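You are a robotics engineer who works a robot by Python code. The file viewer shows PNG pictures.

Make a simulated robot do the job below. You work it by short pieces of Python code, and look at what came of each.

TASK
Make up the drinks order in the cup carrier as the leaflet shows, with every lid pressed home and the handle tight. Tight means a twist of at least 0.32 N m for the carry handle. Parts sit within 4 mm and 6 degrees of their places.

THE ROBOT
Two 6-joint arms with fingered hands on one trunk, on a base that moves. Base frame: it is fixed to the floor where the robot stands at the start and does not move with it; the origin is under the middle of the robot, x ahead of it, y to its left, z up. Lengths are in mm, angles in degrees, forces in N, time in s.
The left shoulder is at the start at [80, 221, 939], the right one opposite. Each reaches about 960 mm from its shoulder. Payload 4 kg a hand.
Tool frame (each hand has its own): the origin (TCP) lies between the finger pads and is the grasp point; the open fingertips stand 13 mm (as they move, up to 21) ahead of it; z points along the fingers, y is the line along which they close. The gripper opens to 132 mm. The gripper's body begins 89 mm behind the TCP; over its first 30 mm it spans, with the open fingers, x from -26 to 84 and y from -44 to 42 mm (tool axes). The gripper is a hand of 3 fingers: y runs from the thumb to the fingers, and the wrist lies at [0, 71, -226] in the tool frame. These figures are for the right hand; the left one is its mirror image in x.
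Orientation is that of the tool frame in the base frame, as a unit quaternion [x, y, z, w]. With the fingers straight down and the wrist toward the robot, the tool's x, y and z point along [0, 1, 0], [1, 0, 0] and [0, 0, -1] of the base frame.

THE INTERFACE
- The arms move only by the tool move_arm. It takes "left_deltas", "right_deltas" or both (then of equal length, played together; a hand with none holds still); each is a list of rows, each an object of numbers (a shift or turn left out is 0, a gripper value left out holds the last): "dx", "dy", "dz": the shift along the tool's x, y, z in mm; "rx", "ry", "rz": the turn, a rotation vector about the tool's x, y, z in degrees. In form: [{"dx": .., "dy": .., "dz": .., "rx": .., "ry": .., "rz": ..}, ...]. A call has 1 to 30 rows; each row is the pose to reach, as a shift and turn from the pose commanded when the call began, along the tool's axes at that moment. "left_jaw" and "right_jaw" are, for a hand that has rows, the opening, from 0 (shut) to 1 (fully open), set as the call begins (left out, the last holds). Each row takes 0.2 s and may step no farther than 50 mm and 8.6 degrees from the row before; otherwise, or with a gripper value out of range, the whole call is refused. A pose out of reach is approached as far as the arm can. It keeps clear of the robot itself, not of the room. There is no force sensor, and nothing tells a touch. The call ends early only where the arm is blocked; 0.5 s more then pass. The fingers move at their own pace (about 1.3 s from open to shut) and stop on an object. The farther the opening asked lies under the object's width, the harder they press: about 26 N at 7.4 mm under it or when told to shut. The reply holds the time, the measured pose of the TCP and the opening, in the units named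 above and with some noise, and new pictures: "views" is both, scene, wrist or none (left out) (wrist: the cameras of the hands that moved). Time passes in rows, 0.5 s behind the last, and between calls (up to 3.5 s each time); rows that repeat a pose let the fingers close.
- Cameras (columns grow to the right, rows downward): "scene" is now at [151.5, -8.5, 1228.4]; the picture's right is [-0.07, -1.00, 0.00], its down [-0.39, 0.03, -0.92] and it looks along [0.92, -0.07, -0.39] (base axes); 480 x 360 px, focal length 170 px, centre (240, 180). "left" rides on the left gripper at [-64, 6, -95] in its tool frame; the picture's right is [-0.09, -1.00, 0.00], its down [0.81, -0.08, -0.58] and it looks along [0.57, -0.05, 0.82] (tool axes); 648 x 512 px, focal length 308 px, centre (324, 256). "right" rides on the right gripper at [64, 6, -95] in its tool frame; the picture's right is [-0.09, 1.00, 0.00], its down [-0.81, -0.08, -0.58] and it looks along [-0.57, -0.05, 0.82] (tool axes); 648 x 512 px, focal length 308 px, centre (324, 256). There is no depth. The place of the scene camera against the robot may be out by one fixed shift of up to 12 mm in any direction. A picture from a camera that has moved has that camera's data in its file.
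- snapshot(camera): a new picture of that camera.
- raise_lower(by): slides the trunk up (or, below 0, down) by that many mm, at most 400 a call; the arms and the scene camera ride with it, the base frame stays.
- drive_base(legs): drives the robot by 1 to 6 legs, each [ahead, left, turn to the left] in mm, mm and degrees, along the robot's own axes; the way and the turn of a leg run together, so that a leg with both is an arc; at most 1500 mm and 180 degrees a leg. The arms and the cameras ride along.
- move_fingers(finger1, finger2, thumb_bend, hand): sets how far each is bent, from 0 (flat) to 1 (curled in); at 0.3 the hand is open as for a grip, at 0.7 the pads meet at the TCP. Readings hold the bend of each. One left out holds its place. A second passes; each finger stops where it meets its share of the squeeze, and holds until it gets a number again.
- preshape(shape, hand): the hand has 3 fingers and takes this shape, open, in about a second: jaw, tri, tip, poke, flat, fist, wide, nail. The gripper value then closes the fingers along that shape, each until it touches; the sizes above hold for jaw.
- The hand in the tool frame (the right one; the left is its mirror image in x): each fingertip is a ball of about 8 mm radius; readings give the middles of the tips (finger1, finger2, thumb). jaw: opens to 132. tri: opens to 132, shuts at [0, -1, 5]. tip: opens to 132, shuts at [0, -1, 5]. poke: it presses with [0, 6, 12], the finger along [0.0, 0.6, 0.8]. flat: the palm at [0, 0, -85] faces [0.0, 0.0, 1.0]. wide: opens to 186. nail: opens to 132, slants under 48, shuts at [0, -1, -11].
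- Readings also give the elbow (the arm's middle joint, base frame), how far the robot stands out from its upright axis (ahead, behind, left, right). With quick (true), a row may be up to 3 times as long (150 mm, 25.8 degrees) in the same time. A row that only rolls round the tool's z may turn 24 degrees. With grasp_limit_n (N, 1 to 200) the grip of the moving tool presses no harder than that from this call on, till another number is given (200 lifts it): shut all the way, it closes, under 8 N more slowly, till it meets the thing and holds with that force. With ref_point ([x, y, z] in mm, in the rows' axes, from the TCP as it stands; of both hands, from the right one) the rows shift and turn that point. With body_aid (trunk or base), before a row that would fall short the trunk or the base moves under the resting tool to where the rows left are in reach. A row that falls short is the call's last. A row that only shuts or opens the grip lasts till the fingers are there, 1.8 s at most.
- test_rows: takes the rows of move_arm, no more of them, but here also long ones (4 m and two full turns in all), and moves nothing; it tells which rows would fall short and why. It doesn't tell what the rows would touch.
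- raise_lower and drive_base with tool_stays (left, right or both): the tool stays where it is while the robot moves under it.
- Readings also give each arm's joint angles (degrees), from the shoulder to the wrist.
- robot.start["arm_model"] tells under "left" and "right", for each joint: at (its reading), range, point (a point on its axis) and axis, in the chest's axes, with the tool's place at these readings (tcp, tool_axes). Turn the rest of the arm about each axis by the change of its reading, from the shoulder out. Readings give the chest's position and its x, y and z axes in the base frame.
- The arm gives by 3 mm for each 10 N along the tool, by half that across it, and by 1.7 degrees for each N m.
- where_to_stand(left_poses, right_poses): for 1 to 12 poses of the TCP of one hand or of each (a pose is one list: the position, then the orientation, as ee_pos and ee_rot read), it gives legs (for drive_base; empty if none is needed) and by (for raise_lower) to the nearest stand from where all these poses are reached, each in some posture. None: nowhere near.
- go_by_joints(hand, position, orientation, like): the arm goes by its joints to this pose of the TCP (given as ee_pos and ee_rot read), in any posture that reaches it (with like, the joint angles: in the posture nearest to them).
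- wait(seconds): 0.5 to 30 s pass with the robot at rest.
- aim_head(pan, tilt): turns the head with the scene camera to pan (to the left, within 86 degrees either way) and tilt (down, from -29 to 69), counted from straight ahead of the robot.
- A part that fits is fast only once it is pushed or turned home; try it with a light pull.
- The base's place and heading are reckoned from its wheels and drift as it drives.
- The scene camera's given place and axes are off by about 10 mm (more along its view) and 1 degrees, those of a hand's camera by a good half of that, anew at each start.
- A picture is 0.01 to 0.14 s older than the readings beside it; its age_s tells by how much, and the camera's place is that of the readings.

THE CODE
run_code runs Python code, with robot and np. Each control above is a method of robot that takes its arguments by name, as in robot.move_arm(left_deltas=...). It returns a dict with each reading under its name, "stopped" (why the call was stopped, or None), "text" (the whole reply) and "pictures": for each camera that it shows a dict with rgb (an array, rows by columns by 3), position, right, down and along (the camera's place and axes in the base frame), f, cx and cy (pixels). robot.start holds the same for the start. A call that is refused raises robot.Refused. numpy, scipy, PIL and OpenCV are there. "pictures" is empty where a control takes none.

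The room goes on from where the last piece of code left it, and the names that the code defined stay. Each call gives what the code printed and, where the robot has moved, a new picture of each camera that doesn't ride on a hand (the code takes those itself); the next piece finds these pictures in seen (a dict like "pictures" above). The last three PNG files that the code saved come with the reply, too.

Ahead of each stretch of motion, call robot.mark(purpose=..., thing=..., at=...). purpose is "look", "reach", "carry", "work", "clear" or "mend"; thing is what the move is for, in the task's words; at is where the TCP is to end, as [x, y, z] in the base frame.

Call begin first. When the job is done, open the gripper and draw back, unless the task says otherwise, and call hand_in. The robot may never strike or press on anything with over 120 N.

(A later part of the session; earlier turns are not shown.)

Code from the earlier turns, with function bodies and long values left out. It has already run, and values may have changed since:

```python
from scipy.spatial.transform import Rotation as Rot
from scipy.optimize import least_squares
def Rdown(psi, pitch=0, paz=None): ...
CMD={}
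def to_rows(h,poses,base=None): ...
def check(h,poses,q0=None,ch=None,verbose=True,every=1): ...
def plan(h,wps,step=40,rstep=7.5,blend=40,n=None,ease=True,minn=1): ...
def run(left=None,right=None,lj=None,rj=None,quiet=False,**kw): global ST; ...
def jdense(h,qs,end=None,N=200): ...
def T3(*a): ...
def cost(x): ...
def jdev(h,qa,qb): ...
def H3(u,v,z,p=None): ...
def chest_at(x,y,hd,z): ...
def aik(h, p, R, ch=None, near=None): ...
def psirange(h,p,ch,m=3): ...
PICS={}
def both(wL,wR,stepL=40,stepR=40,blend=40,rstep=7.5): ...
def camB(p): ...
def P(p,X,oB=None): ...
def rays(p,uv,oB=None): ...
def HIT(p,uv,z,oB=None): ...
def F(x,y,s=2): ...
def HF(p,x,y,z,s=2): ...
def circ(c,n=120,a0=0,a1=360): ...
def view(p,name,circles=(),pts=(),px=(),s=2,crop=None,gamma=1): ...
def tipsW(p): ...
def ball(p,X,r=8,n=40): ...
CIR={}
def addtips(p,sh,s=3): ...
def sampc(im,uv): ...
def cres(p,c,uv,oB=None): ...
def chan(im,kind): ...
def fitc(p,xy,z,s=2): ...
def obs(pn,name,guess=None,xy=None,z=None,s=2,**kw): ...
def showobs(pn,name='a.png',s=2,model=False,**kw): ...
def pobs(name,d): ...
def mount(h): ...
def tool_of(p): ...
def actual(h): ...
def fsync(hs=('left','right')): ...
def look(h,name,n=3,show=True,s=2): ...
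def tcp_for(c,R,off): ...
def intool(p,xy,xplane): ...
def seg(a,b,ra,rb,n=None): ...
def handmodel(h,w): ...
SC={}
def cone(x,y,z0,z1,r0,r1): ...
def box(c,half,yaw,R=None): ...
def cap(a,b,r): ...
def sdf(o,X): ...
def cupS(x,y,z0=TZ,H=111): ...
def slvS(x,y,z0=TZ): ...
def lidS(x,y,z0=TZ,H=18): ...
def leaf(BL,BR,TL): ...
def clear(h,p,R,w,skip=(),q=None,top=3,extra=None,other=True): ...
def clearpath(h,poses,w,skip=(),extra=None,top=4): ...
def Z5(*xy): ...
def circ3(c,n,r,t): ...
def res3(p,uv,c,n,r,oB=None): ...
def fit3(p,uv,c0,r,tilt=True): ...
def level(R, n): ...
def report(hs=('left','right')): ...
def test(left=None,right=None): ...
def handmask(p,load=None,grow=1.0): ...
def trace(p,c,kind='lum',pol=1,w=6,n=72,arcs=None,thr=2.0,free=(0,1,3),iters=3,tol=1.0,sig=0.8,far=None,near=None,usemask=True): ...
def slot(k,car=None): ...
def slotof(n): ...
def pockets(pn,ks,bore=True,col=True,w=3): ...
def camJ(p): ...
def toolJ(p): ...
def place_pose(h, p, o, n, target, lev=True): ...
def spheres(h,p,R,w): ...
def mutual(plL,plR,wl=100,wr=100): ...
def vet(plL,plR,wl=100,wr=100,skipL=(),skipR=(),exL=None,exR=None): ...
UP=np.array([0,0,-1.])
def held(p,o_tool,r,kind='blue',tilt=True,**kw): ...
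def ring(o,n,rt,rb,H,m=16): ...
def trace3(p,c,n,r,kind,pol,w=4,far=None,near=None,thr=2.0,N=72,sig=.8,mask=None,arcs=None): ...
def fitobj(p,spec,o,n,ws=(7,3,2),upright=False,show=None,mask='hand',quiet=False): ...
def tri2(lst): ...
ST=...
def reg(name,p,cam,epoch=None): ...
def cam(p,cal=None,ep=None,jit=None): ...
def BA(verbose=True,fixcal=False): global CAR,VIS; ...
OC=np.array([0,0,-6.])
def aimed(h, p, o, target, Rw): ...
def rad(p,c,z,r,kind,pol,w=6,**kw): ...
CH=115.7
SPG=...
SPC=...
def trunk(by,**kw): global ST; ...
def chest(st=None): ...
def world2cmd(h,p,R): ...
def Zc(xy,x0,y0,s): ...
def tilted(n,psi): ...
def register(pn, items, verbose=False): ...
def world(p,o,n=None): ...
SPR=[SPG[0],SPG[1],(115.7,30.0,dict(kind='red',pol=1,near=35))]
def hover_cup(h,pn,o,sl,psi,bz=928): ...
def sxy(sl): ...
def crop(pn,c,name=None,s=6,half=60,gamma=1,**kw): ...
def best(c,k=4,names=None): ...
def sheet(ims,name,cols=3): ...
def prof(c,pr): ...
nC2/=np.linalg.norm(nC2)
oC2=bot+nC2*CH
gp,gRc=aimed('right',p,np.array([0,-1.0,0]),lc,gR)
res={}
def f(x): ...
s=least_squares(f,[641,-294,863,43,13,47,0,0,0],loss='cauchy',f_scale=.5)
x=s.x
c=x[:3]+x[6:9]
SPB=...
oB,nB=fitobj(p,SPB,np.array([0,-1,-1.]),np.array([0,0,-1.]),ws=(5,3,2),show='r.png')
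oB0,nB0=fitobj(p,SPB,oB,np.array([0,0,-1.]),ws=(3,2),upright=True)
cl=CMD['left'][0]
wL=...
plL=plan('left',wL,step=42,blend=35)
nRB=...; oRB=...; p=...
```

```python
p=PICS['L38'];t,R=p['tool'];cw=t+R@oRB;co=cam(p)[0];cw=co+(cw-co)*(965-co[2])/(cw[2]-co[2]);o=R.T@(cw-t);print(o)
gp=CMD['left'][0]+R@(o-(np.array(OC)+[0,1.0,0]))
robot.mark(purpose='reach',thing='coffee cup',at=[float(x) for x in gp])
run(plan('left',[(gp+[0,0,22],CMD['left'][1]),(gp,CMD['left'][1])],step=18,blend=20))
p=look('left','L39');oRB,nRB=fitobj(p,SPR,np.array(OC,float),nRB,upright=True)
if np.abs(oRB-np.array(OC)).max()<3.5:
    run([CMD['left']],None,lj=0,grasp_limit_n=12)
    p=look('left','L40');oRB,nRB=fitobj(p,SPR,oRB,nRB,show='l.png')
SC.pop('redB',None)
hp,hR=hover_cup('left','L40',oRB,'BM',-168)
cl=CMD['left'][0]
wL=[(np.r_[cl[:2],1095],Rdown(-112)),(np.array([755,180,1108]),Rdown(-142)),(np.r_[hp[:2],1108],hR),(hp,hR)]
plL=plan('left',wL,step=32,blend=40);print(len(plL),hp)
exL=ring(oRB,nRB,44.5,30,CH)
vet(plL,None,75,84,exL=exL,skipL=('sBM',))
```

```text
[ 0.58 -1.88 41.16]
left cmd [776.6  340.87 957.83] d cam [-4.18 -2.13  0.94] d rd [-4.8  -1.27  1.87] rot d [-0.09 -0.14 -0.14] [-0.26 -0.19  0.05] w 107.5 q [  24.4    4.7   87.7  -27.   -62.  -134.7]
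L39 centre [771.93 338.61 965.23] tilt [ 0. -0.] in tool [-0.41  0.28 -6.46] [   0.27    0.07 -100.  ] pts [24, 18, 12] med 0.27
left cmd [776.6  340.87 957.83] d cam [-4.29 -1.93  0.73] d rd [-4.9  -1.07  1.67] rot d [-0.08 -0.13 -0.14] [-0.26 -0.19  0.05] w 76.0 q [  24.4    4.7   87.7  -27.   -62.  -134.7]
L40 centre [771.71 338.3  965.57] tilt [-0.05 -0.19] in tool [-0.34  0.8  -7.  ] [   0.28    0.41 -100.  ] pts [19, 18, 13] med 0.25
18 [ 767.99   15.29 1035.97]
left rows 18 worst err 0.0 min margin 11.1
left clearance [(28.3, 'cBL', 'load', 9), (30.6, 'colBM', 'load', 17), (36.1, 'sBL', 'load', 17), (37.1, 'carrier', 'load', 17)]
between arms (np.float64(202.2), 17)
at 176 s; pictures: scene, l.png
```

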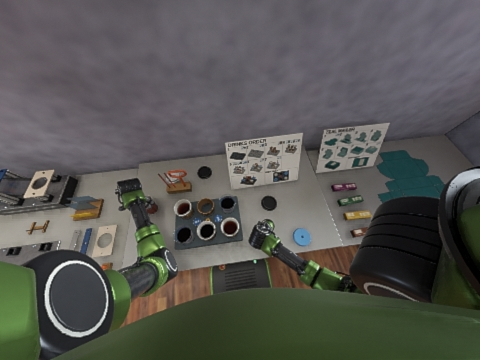

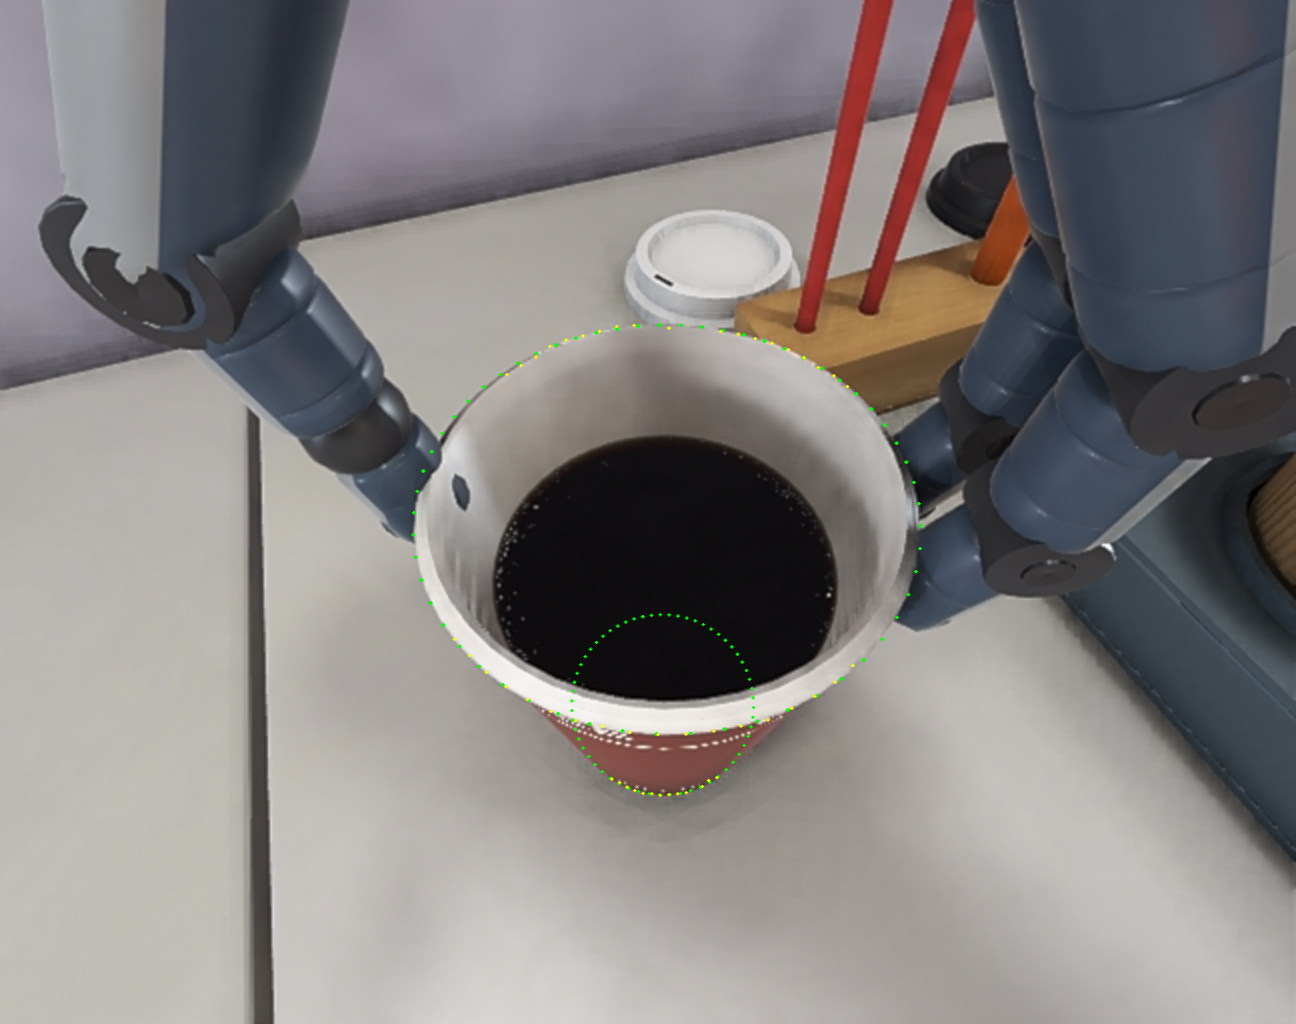

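```python
c=CMD['right'][0]
wR=[(c+[0,0,60],CMD['right'][1]),(np.array([660,-275,1020]),Rdown(150))]
plR=plan('right',wR,step=20,blend=30);print(len(plR))
if vet(plL,plR,75,84,exL=exL,skipL=('sBM',)):
    robot.mark(purpose='carry',thing='coffee cup',at=[float(hp[0]),float(hp[1]),962.])
    run(plL,plR)
    p=look('right','R47');oB,nB=fitobj(p,SPB[:2],oB0,nB0,ws=(5,3,2),show='r.png')
    p=look('left','L41')
    oRB,nRB=fitobj(p,SPR,oRB,nRB)
    c1,u1=trace(p,CIR['sBM'],kind='brown',pol=1,w=5,near=65,free=(0,1),usemask=False);print(c1,len(u1),CIR['sBM'],slot('BM'))
    c3,u3=trace(p,CIR['creamLw'],kind='blue',w=5,free=(0,1),usemask=False);print(c3-CIR['creamLw'],len(u3))
    view(p,'l.png',circles=[c1,c3,CIR['blB']])
    print(world(p,oRB,nRB), world(p,oRB-nRB*CH))
```

```text
10
left rows 18 worst err 0.0 min margin 11.1
left clearance [(28.3, 'cBL', 'load', 9), (30.6, 'colBM', 'load', 17), (36.1, 'sBL', 'load', 17), (37.1, 'carrier', 'load', 17)]
right rows 10 worst err 0.0 min margin 20.0
right clearance [(49.1, 'carrier', 'fingerM', 0), (76.4, 'cFR', 'fingerT', 6), (78.7, 'sFR', 'fingerP', 1), (80.9, 'colFR', 'fingerM', 0)]
between arms (np.float64(143.8), 17)
left cmd [ 767.99   15.29 1035.97] d cam [-3.28 -3.19  2.58] d rd [-3.89 -0.19  1.53] rot d [-0.07  0.19  0.19] [-0.17  0.16  0.2 ] w 75.8 q [ -18.4  -12.5  118.6  -15.1  -69.  -157.3]
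right cmd [ 660. -275. 1020.] d cam [ 0.75 -0.52 -2.46] d rd [ 1.1 -0.3 -2.6] rot d [-0.15  0.04 -0.01] [-0.06  0.1   0.  ] w 0.1 q [ -40.7  -29.   126.9  -39.3  -89.3 -103.4]
R47 centre [ 657.21 -277.79 1025.05] tilt [22.02 -5.8 ] in tool [ 3.75  1.93 -7.5 ] [ -9.49 -35.7  -92.93] pts [4, 5] med 0.16
L41 centre [ 763.87   12.42 1045.94] tilt [ 0.01 -0.51] in tool [-0.51  0.77 -7.4 ] [   0.65    0.46 -100.  ] pts [20, 16, 14] med 0.15
[763.39  13.21 944.71  43.93] 26 [763.69  13.95 944.71  43.93] [762.29  13.26]
[-0.22 -1.51  0.    0.  ] 72
(array([ 763.87,   12.42, 1045.94]), array([ 0.  , -0.01,  1.  ])) [763.85  13.44 930.25]
at 181 s; pictures: scene, r.png, l.png
```

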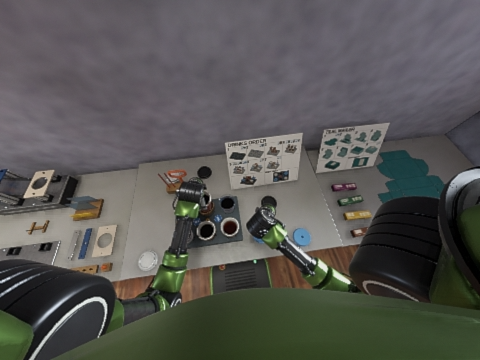

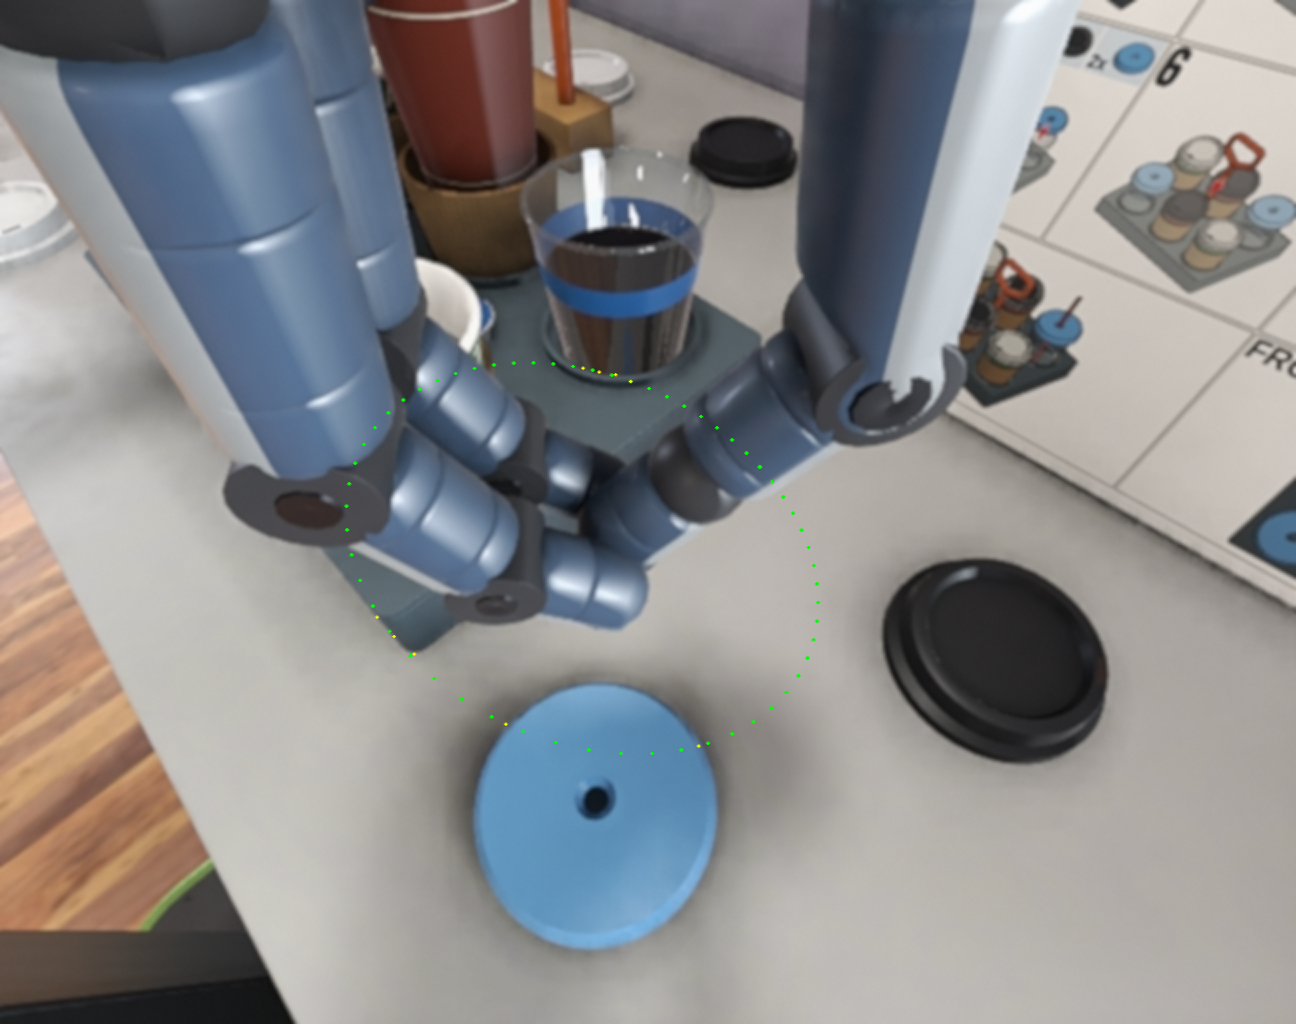

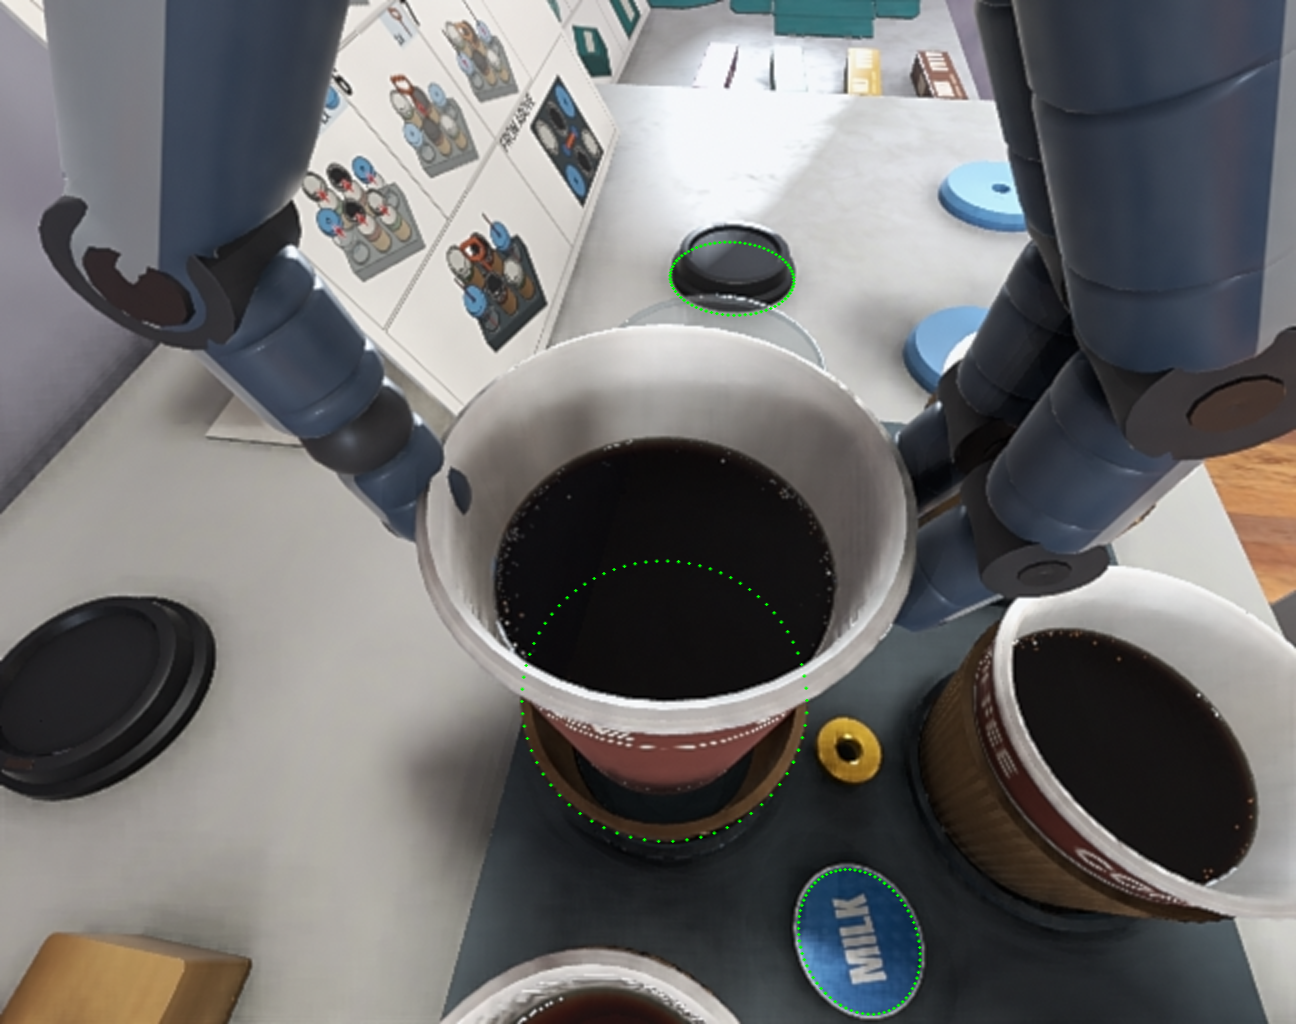

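```python
p=PICS['R47'];t,R=p['tool']
ob,nb=fitobj(p,SPB,R.T@(np.array([638,-290,864.1])-t),R.T@UP,upright=True,ws=(6,3,2),show='r.png')
cw=t+R@ob;co=cam(p)[0];lc=co+(cw-co)*(864.1-co[2])/(cw[2]-co[2]);print(lc)
def Rx(a): return Rot.from_euler('x',a,degrees=True).as_matrix()
gRc=Rdown(145)@Rx(-1.2)
gp=np.r_[lc[:2],862.6]-np.array([1.6,-0.8,0])-Rdown(145)@np.array([0,0.5,0])
tp,tR=place_pose('left',PICS['L41'],oRB,nRB,np.r_[762.8,12.7,853.2+CH])
plL,plR=both([(tp+[0,0,45],tR),(tp,tR)],[(gp+[0,0,70],gRc),(gp+[0,0,12],gRc)],16,24,blend=25)
print(len(plR),tp,gp)
if vet(plL,plR,75,112,skipL=('sBM',)):
    robot.mark(purpose='carry',thing='coffee cup',at=[float(x) for x in tp])
    run(plL,plR,rj=0.85)
    p=look('left','L42');o2,n2=fitobj(p,SPG[:2],oRB,nRB,upright=True,show='l.png')
    p=look('right','R48');ob,nb=fitobj(p,SPB,np.array([0,0.5,10]),np.array([0,0,-1.]),upright=True,ws=(8,3,2),show='r.png')
    print(ST['right_fingertips'])
```

```text
R47 centre [ 635.69 -287.14  870.36] tilt [0. 0.] in tool [ 22.21  16.   147.22] [   0.25   -0.07 -100.  ] pts [22, 21, 14] med 0.38
[ 635.95 -286.01  864.1 ]
8 [766.92  15.51 958.93] [ 634.76 -285.49  862.6 ]
left rows 8 worst err 0.0 min margin 14.7
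left clearance [(30.4, 'cFM', 'fingerM', 7), (39.8, 'sFM', 'fingerT', 7), (49.7, 'colBM', 'fingerT', 7), (51.7, 'creamL', 'fingerT', 7)]
right rows 8 worst err 0.0 min margin 21.2
right clearance [(43.0, 'carrier', 'fingerM', 7), (73.2, 'cFR', 'fingerT', 1), (74.4, 'blB', 'thumbT', 7), (76.3, 'sFR', 'fingerT', 2)]
between arms (np.float64(145.9), 0)
left cmd [766.92  15.51 958.93] d cam [-3.97 -3.17  4.66] d rd [-3.42 -1.61  3.67] rot d [-0.02 -0.25  0.16] [-0.03 -0.27  0.04] w 75.8 q [ -18.   -13.6  106.9  -16.3  -56.2 -153.6]
right cmd [ 634.76 -285.49  874.6 ] d cam [ 2.6  -0.27 -1.64] d rd [ 1.24 -0.41 -2.3 ] rot d [-0.07 -0.19  0.05] [-0.29 -0.26 -0.07] w 112.2 q [-43.2 -27.6 101.6 -40.5 -75.6 -82.1]
L42 centre [762.15  12.57 971.25] tilt [-0.  0.] in tool [-0.34  0.7  -7.67] [   0.73   -0.32 -100.  ] pts [23, 19] med 0.16
R48 centre [ 637.06 -286.03  864.45] tilt [0. 0.] in tool [ 0.4  -0.06  8.52] [ -0.08   1.75 -99.98] pts [22, 19, 8] med 0.17
[[12.0, 64.5, 5.7], [-11.7, 63.8, 5.2], [0.4, -64.5, 4.0]]
at 183 s; pictures: scene, l.png, r.png
```

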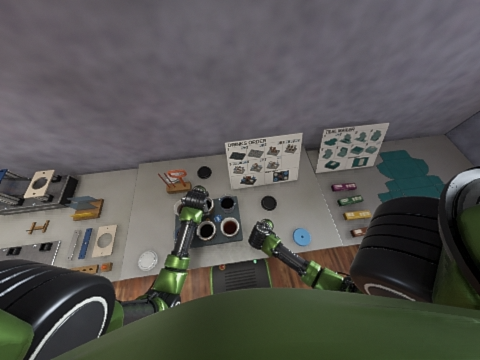

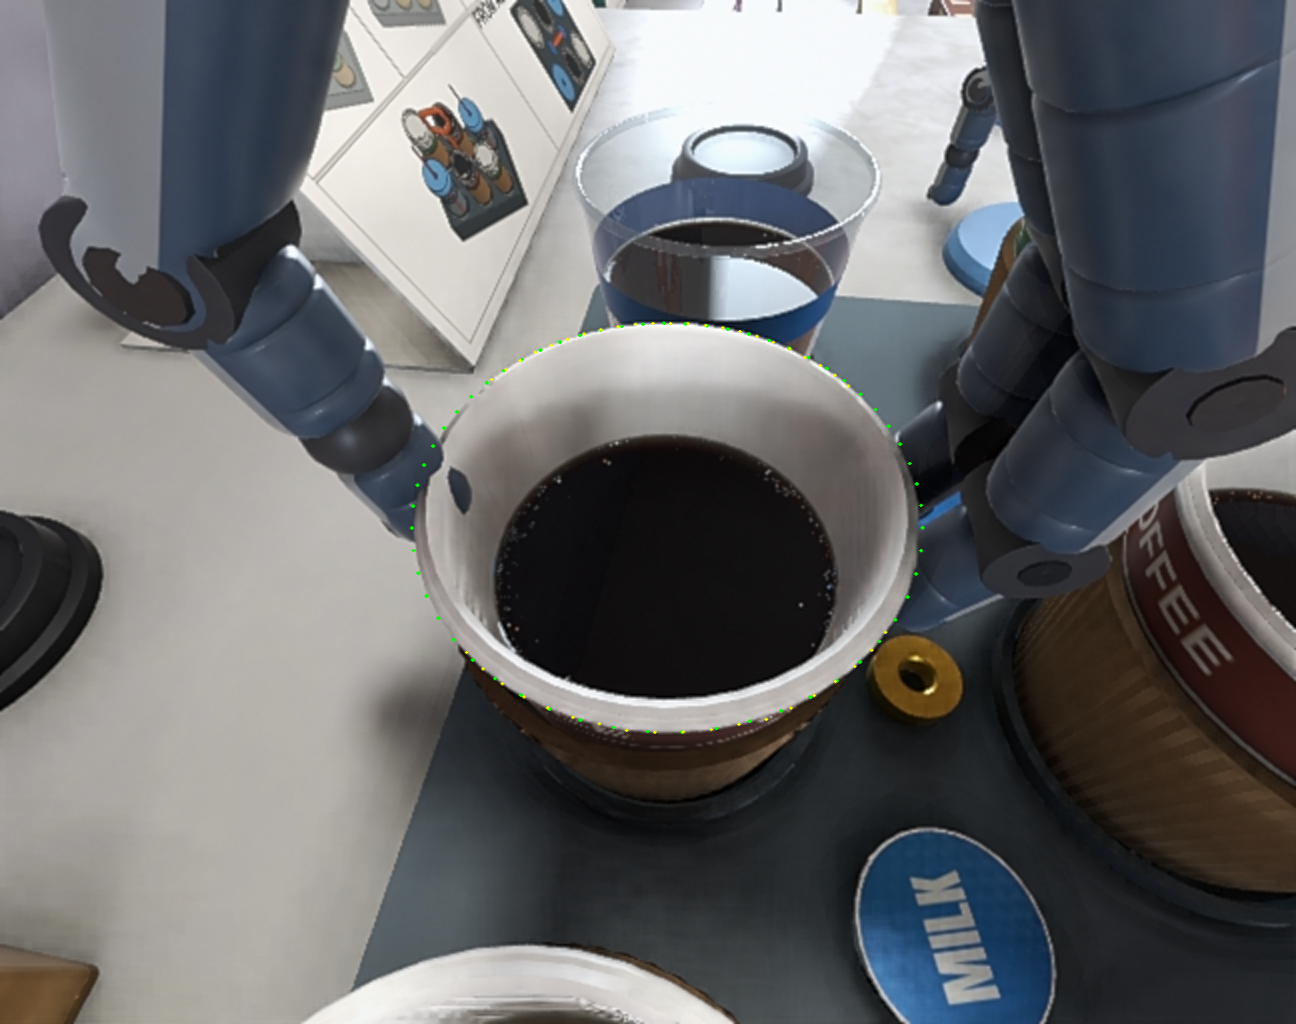

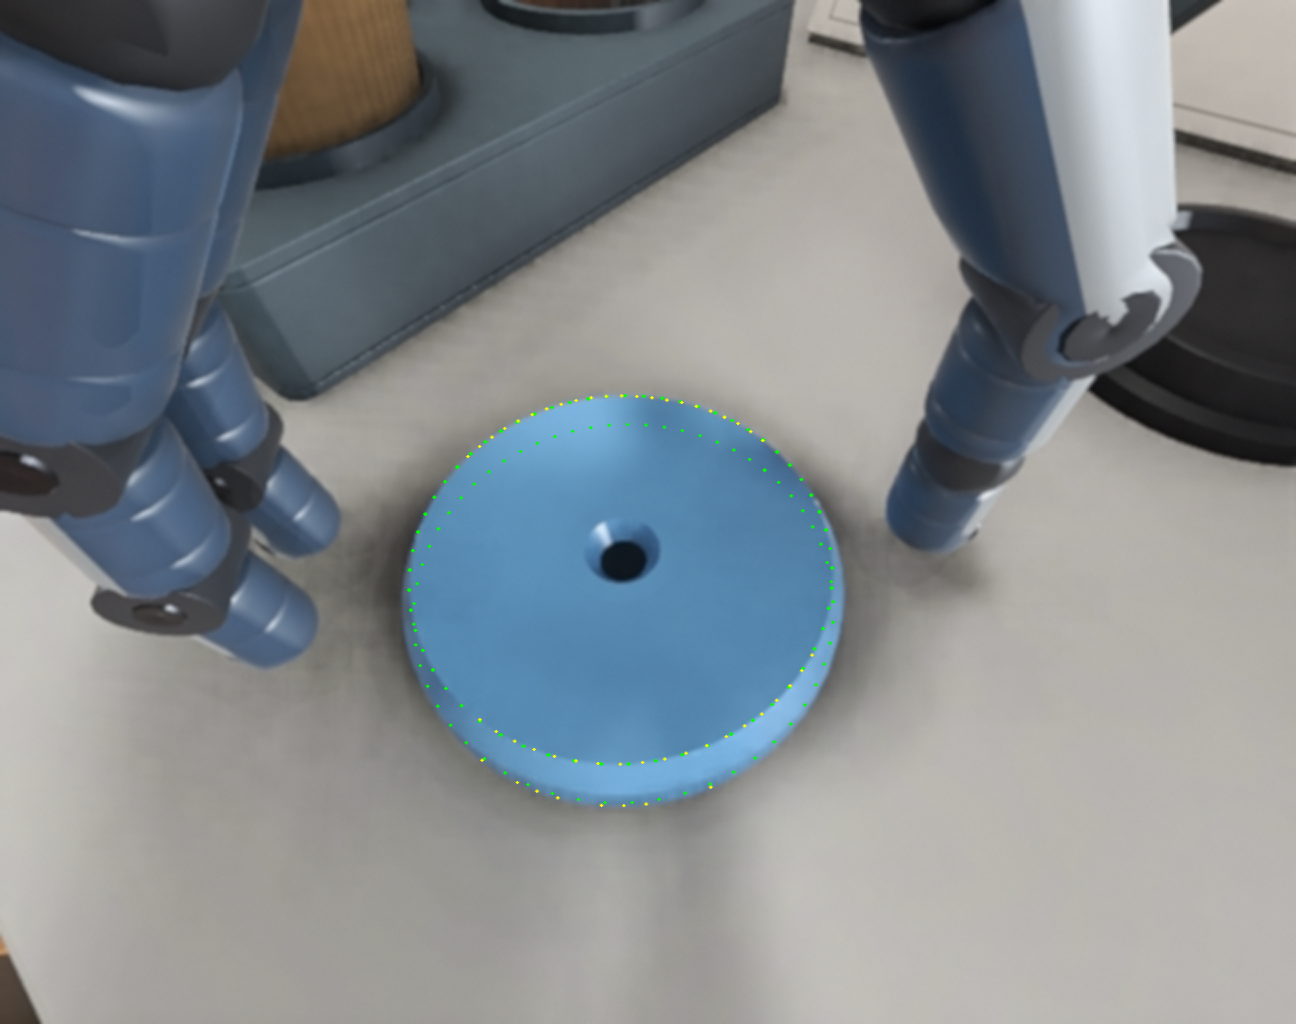

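```python
gp=CMD['right'][0]+np.array([-0.4,-0.3,-12.3])
robot.mark(purpose='mend',thing='blue lid',at=[float(x) for x in gp])
run([CMD['left']]*2,[(gp+[0,0,4],gRc),(gp,gRc)],lj=0.78)
SC['cBM']=cone(762.5,13.2,853,970,30,44.5)
p=look('left','L43');o2,n2=fitobj(p,SPG[:2],oRB,nRB,upright=True,show='l.png')
p=look('right','R49');ob,nb=fitobj(p,SPB,np.array([0,0,-1]),np.array([0,0,-1.]),upright=True,ws=(8,3,2),show='r.png')
print(ST['right_fingertips'])
```

```text
left cmd [766.92  15.51 958.93] d cam [-3.05 -1.12  1.56] d rd [-4.32 -1.41  2.37] rot d [ 0.01 -0.32  0.17] [-0.03 -0.27  0.04] w 103.1 q [ -18.1  -13.6  106.5  -16.5  -55.8 -153.3]
right cmd [ 634.36 -285.79  862.3 ] d cam [2.31 0.8  0.88] d rd [ 1.34  1.09 -0.5 ] rot d [-0.37 -0.71  0.12] [-0.23 -0.62  0.18] w 112.3 q [-44.  -27.   99.3 -41.2 -74.8 -80.2]
L43 centre [764.51  14.51 970.3 ] tilt [0. 0.] in tool [ 0.08 -0.7  -9.81] [   0.71   -0.44 -100.  ] pts [24, 18] med 0.17
R49 centre [ 636.89 -286.03  864.6 ] tilt [0. 0.] in tool [ 0.72 -0.77 -1.43] [  -0.19    0.71 -100.  ] pts [22, 18, 7] med 0.16
[[12.0, 64.5, 5.7], [-11.7, 63.8, 5.2], [0.4, -64.5, 4.0]]
at 184 s; pictures: scene, l.png, r.png
```

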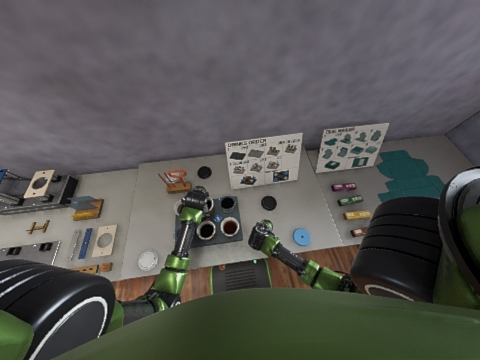

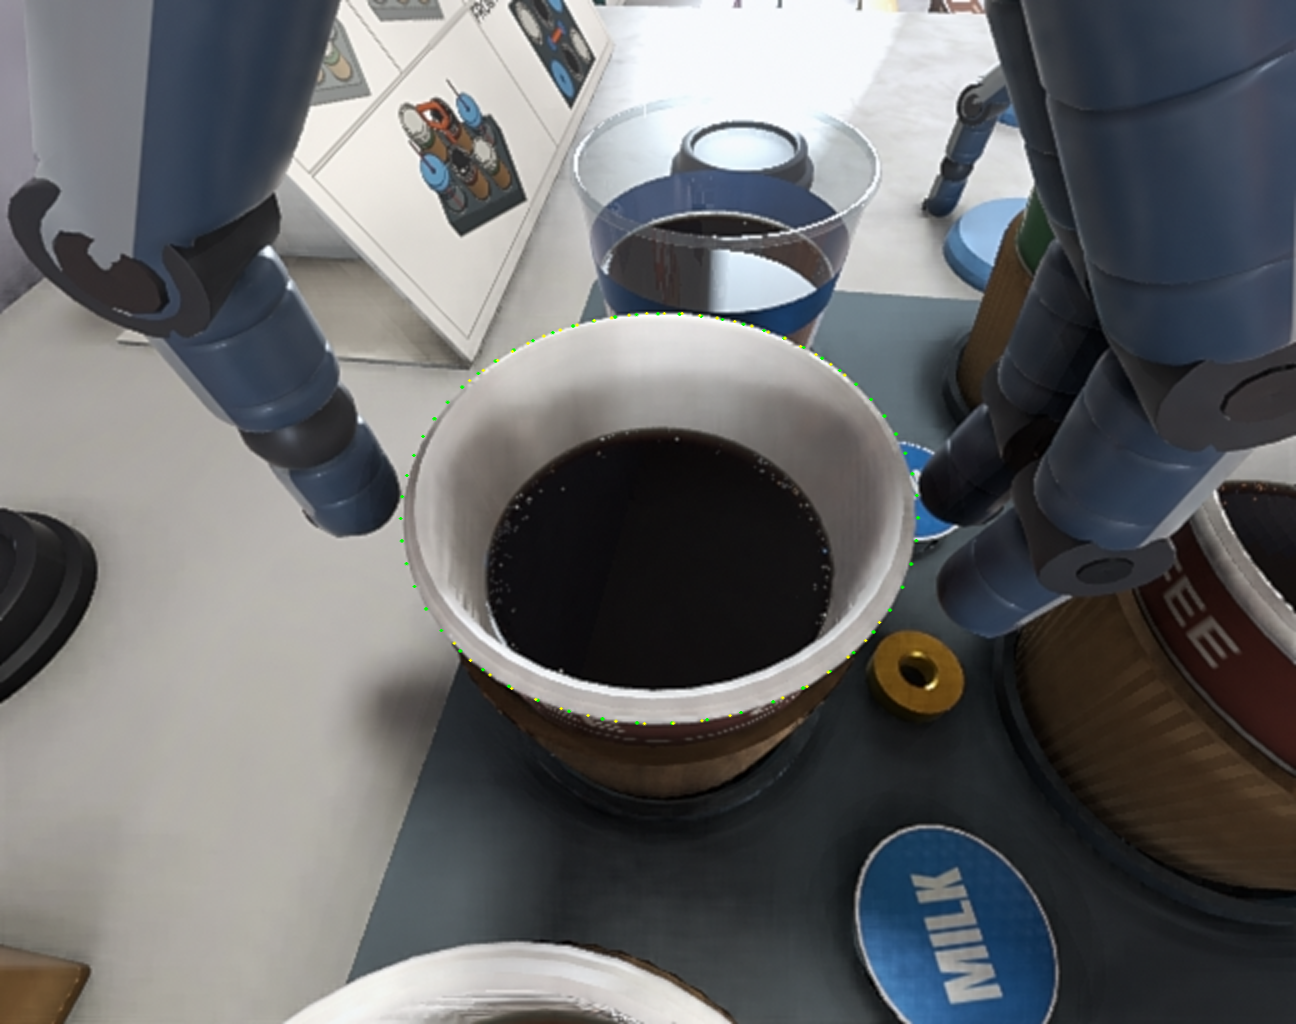

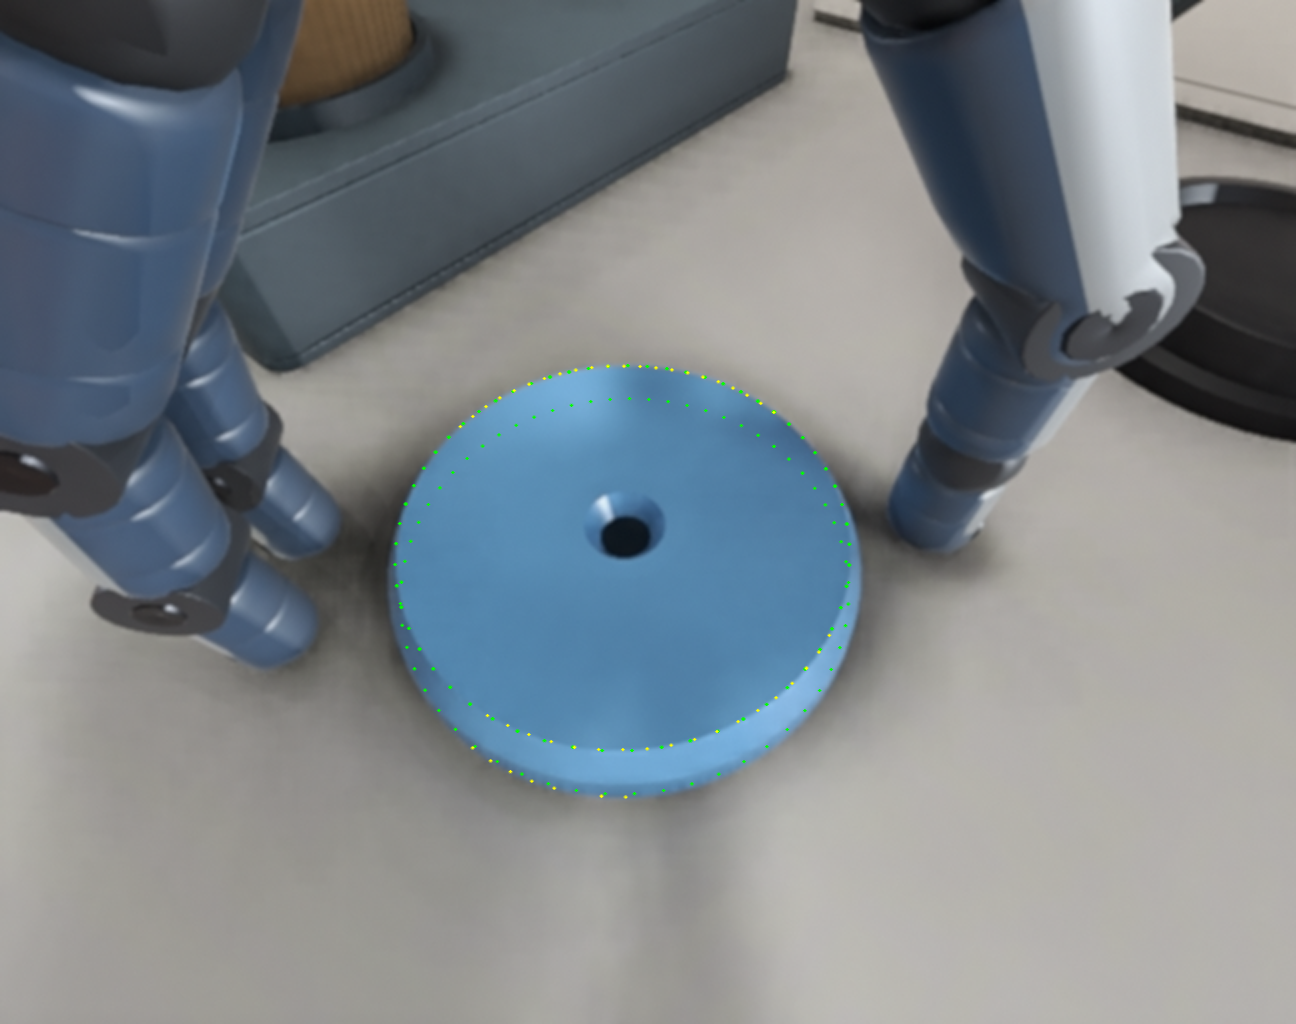

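```python
run(None,[CMD['right']],rj=0,grasp_limit_n=7)
p=look('right','R50');oB0,nB0=fitobj(p,SPB,ob,nb,upright=True,ws=(8,3,2),show='r.png')
print(ST['right_fingertips'],ST['right_bend'])
for pn in ('R13','R35','R47'):
    c_,u_=trace(PICS[pn],np.array([500,290,869.6,39.5]),kind='lum',pol=1,w=5,far=70,free=(0,1));print(pn,c_,len(u_))
cl=CMD['left'][0]
for ps in (-30,-50,-70,-90):
    wL=[(np.r_[cl[:2],1030],CMD['left'][1]),(np.array([660,200,1035]),Rdown(-125)),(np.array([540,285,990]),Rdown(ps-10)),(np.array([504,291,905]),Rdown(ps)),(np.array([504,291,861]),Rdown(ps))]
    pl=plan('left',wL,step=42,blend=35);print(ps,len(pl));vet(pl,None,112,84,skipL=('cBM','sBM','wlA'))
```

```text
right cmd [ 634.36 -285.79  862.3 ] d cam [ 2.85  0.21 -0.31] d rd [ 1.74  1.19 -0.3 ] rot d [-0.26 -0.46  0.17] [-0.29 -0.52  0.03] w 95.1 q [-43.7 -27.   99.4 -41.  -74.6 -80.6]
R50 centre [ 636.39 -286.84  863.64] tilt [0. 0.] in tool [ 1.5  -0.03 -1.64] [ -0.09   1.18 -99.99] pts [22, 14, 14] med 0.25
[[12.1, 57.6, 4.9], [-12.0, 55.7, 4.2], [-0.4, -60.1, 2.9]] [0.41, 0.41, 0.41]
R13 [500.  290.  869.6  39.5] 1
R35 [508.84 283.31 869.6   39.5 ] 15
R47 [500.  290.  869.6  39.5] 0
-30 23
left rows 23 worst err 0.0 min margin 15.6
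left clearance [(20.6, 'cFM', 'fingerT', 0), (32.7, 'sFM', 'fingerT', 0), (40.1, 'cFL', 'fingerT', 11), (49.0, 'cBL', 'thumbT', 3)]
between arms (np.float64(182.6), 0)
-50 21
left rows 21 worst err 0.0 min margin 15.6
left clearance [(20.6, 'cFM', 'fingerT', 0), (32.2, 'sFM', 'fingerT', 0), (39.3, 'cFL', 'fingerT', 11), (49.4, 'cBL', 'thumbT', 3)]
between arms (np.float64(182.3), 0)
-70 18
left rows 18 worst err 0.0 min margin 15.6
left clearance [(20.6, 'cFM', 'fingerT', 0), (32.4, 'sFM', 'fingerT', 0), (40.5, 'cFL', 'fingerT', 10), (49.2, 'cBL', 'thumbT', 3)]
between arms (np.float64(182.4), 0)
left hand would fall short: row 11, 12, 13, 14, 15, 16, 17, 18 (row 11: the arm would meet the robot's body; short by 25.0 mm and 7.0 degrees; another posture of the arm reaches the last pose; with body_aid the robot looks for a place from which the rows are in reach)
left fingertips at the last pose, as now bent (base frame): [[509.0, 231.0, 856.0], [532.0, 239.0, 856.0], [480.0, 347.0, 858.0]]
-90 16
left rows 16 worst err 0.0 min margin 15.6
left clearance [(20.5, 'cFM', 'fingerT', 0), (32.1, 'sFM', 'fingerT', 0), (43.1, 'cFL', 'fingerT', 9), (49.6, 'cBL', 'thumbT', 3)]
between arms (np.float64(182.2), 0)
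left hand would fall short: row 10, 11, 12, 13, 14, 15, 16 (row 10: the arm would meet the robot's body; short by 37.0 mm and 6.0 degrees; another posture of the arm reaches the last pose; with body_aid the robot looks for a place from which the rows are in reach)
left fingertips at the last pose, as now bent (base frame): [[488.0, 231.0, 856.0], [512.0, 231.0, 856.0], [500.0, 351.0, 858.0]]
at 185 s; pictures: scene, r.png
```

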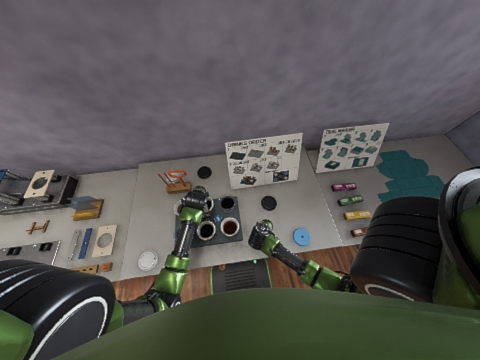

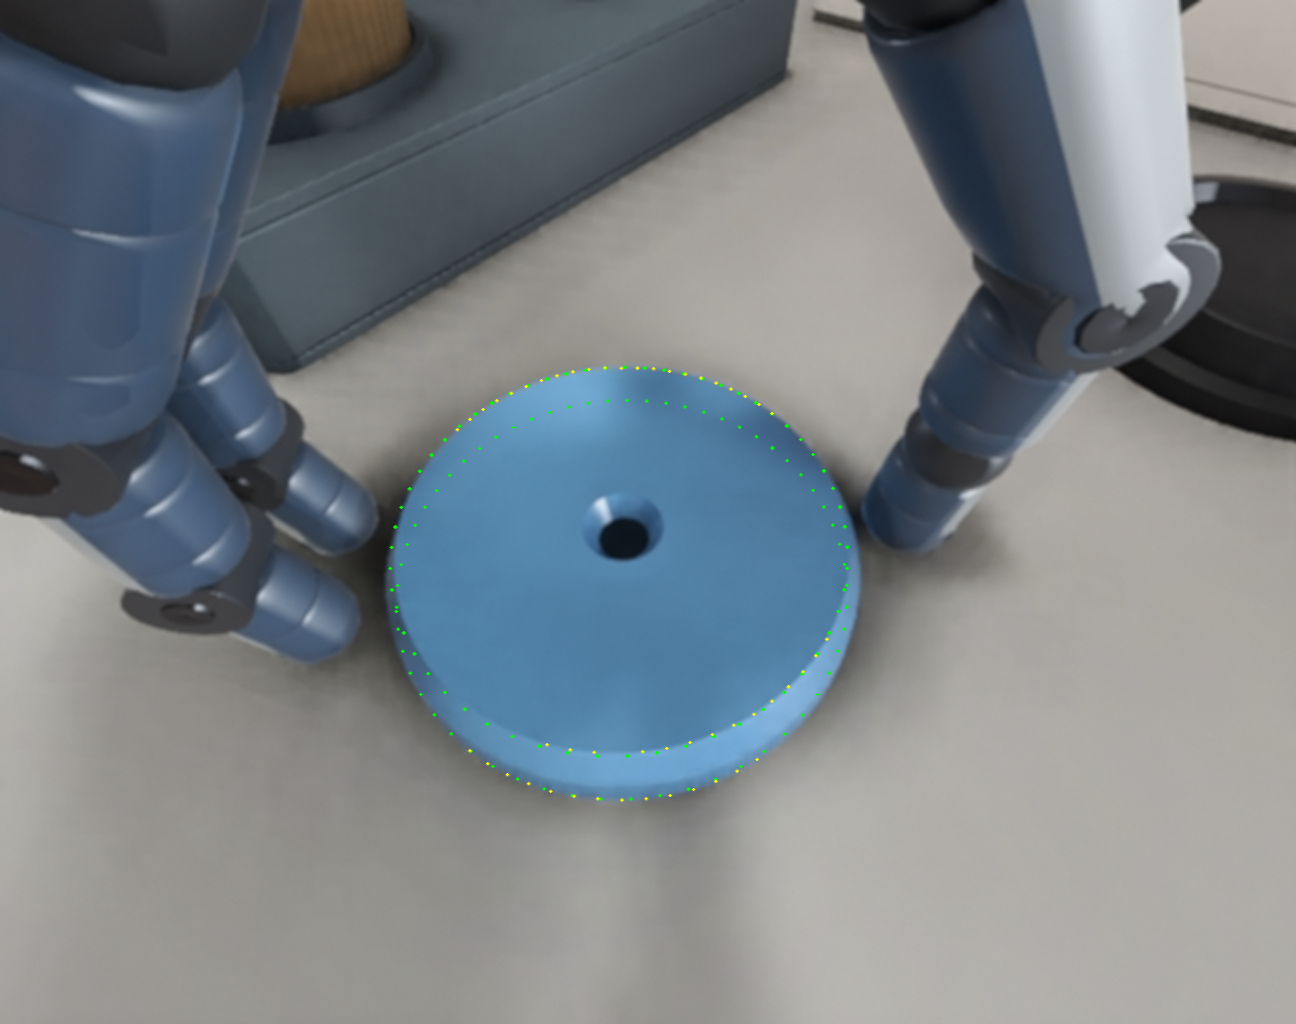

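```python
q=(CMD['right'][0]+[0,0,0.8],CMD['right'][1])
run(None,[q,q],rj=0,grasp_limit_n=10)
p=look('right','R51');oB0,nB0=fitobj(p,SPB,ob,nb,upright=True,ws=(8,3,2),show='r.png')
print(ST['right_fingertips'],ST['right_bend'])
```

```text
right cmd [ 634.36 -285.79  863.1 ] d cam [2.43 0.13 2.08] d rd [ 2.64  0.09 -0.2 ] rot d [-0.22 -0.54  0.1 ] [-0.23 -0.62  0.02] w 85.1 q [-43.7 -27.   99.6 -41.1 -74.7 -80.7]
R51 centre [ 634.83 -286.13  865.82] tilt [0. 0.] in tool [ 1.51  1.35 -0.62] [ -0.23   1.11 -99.99] pts [22, 12, 14] med 0.22
[[12.2, 50.1, 5.6], [-10.9, 50.6, 5.5], [0.2, -53.2, 3.7]] [0.44, 0.44, 0.44]
at 186 s; pictures: scene, r.png
```

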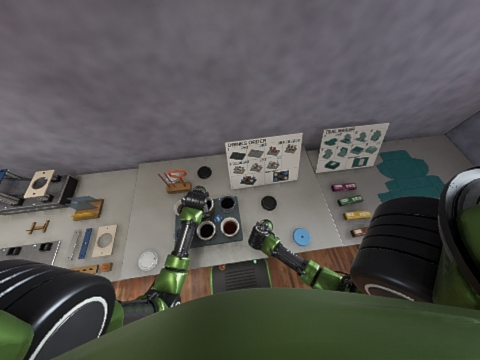

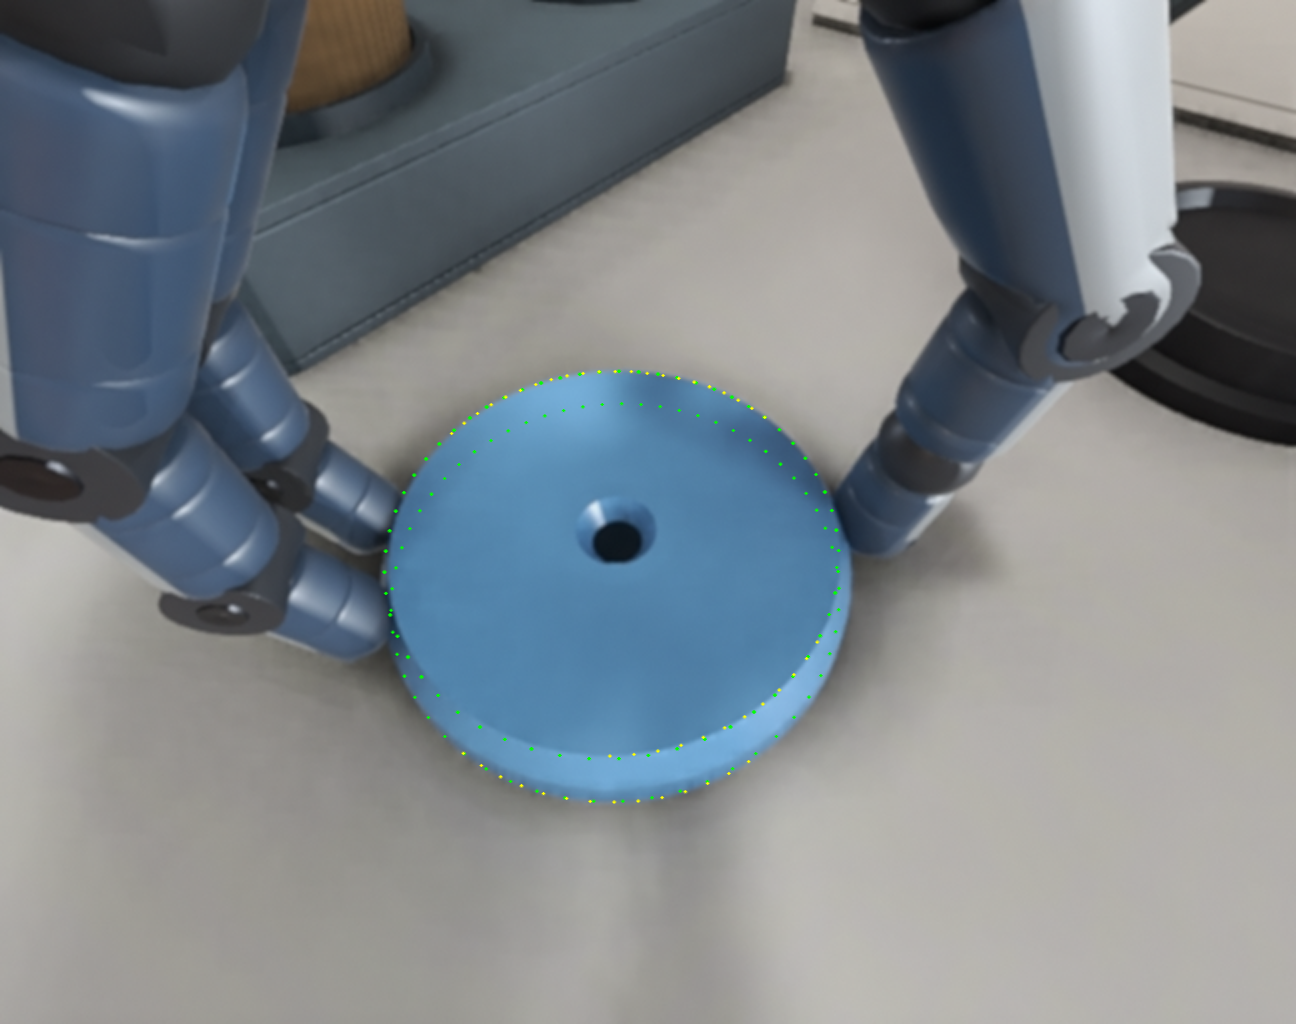

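```python
c=CMD['right'][0];cl=CMD['left'][0]
robot.mark(purpose='carry',thing='blue lid',at=[779.8,-100.8,975.])
plR=[(c+[0,0,z],gRc) for z in (3,9,17,25)]
plL=[(cl+[0,0,z],CMD['left'][1]) for z in (8,26,48,66)]
run(plL,plR)
p=look('right','R52');oB,nB=fitobj(p,SPB,oB0,nB0,ws=(8,3,2),show='r.png')
print(ST['right_fingertips'],ST['right_bend'])
p=look('left','L44')
```

```text
left cmd [ 766.92   15.51 1024.93] d cam [-2.38 -1.56  0.69] d rd [-3.22 -0.91  1.57] rot d [-0.02 -0.35  0.19] [ 0.06 -0.34  0.04] w 103.1 q [ -17.9  -13.3  117.2  -14.7  -66.3 -156.9]
right cmd [ 634.36 -285.79  888.1 ] d cam [ 1.64  0.33 -0.77] d rd [ 2.34 -1.61 -1.4 ] rot d [-0.06 -0.27  0.15] [-0.09 -0.15  0.03] w 83.5 q [-43.2 -28.5 104.6 -40.2 -77.1 -83.5]
R52 centre [ 634.29 -286.45  889.45] tilt [2.54 1.18] in tool [ 1.78  0.88 -2.11] [ -4.41  -0.8  -99.9 ] pts [22, 15, 16] med 0.24
[[12.2, 50.1, 5.6], [-10.9, 50.6, 5.5], [-0.1, -51.7, 4.2]] [0.44, 0.44, 0.45]
at 187 s; pictures: scene, r.png, l.png
```

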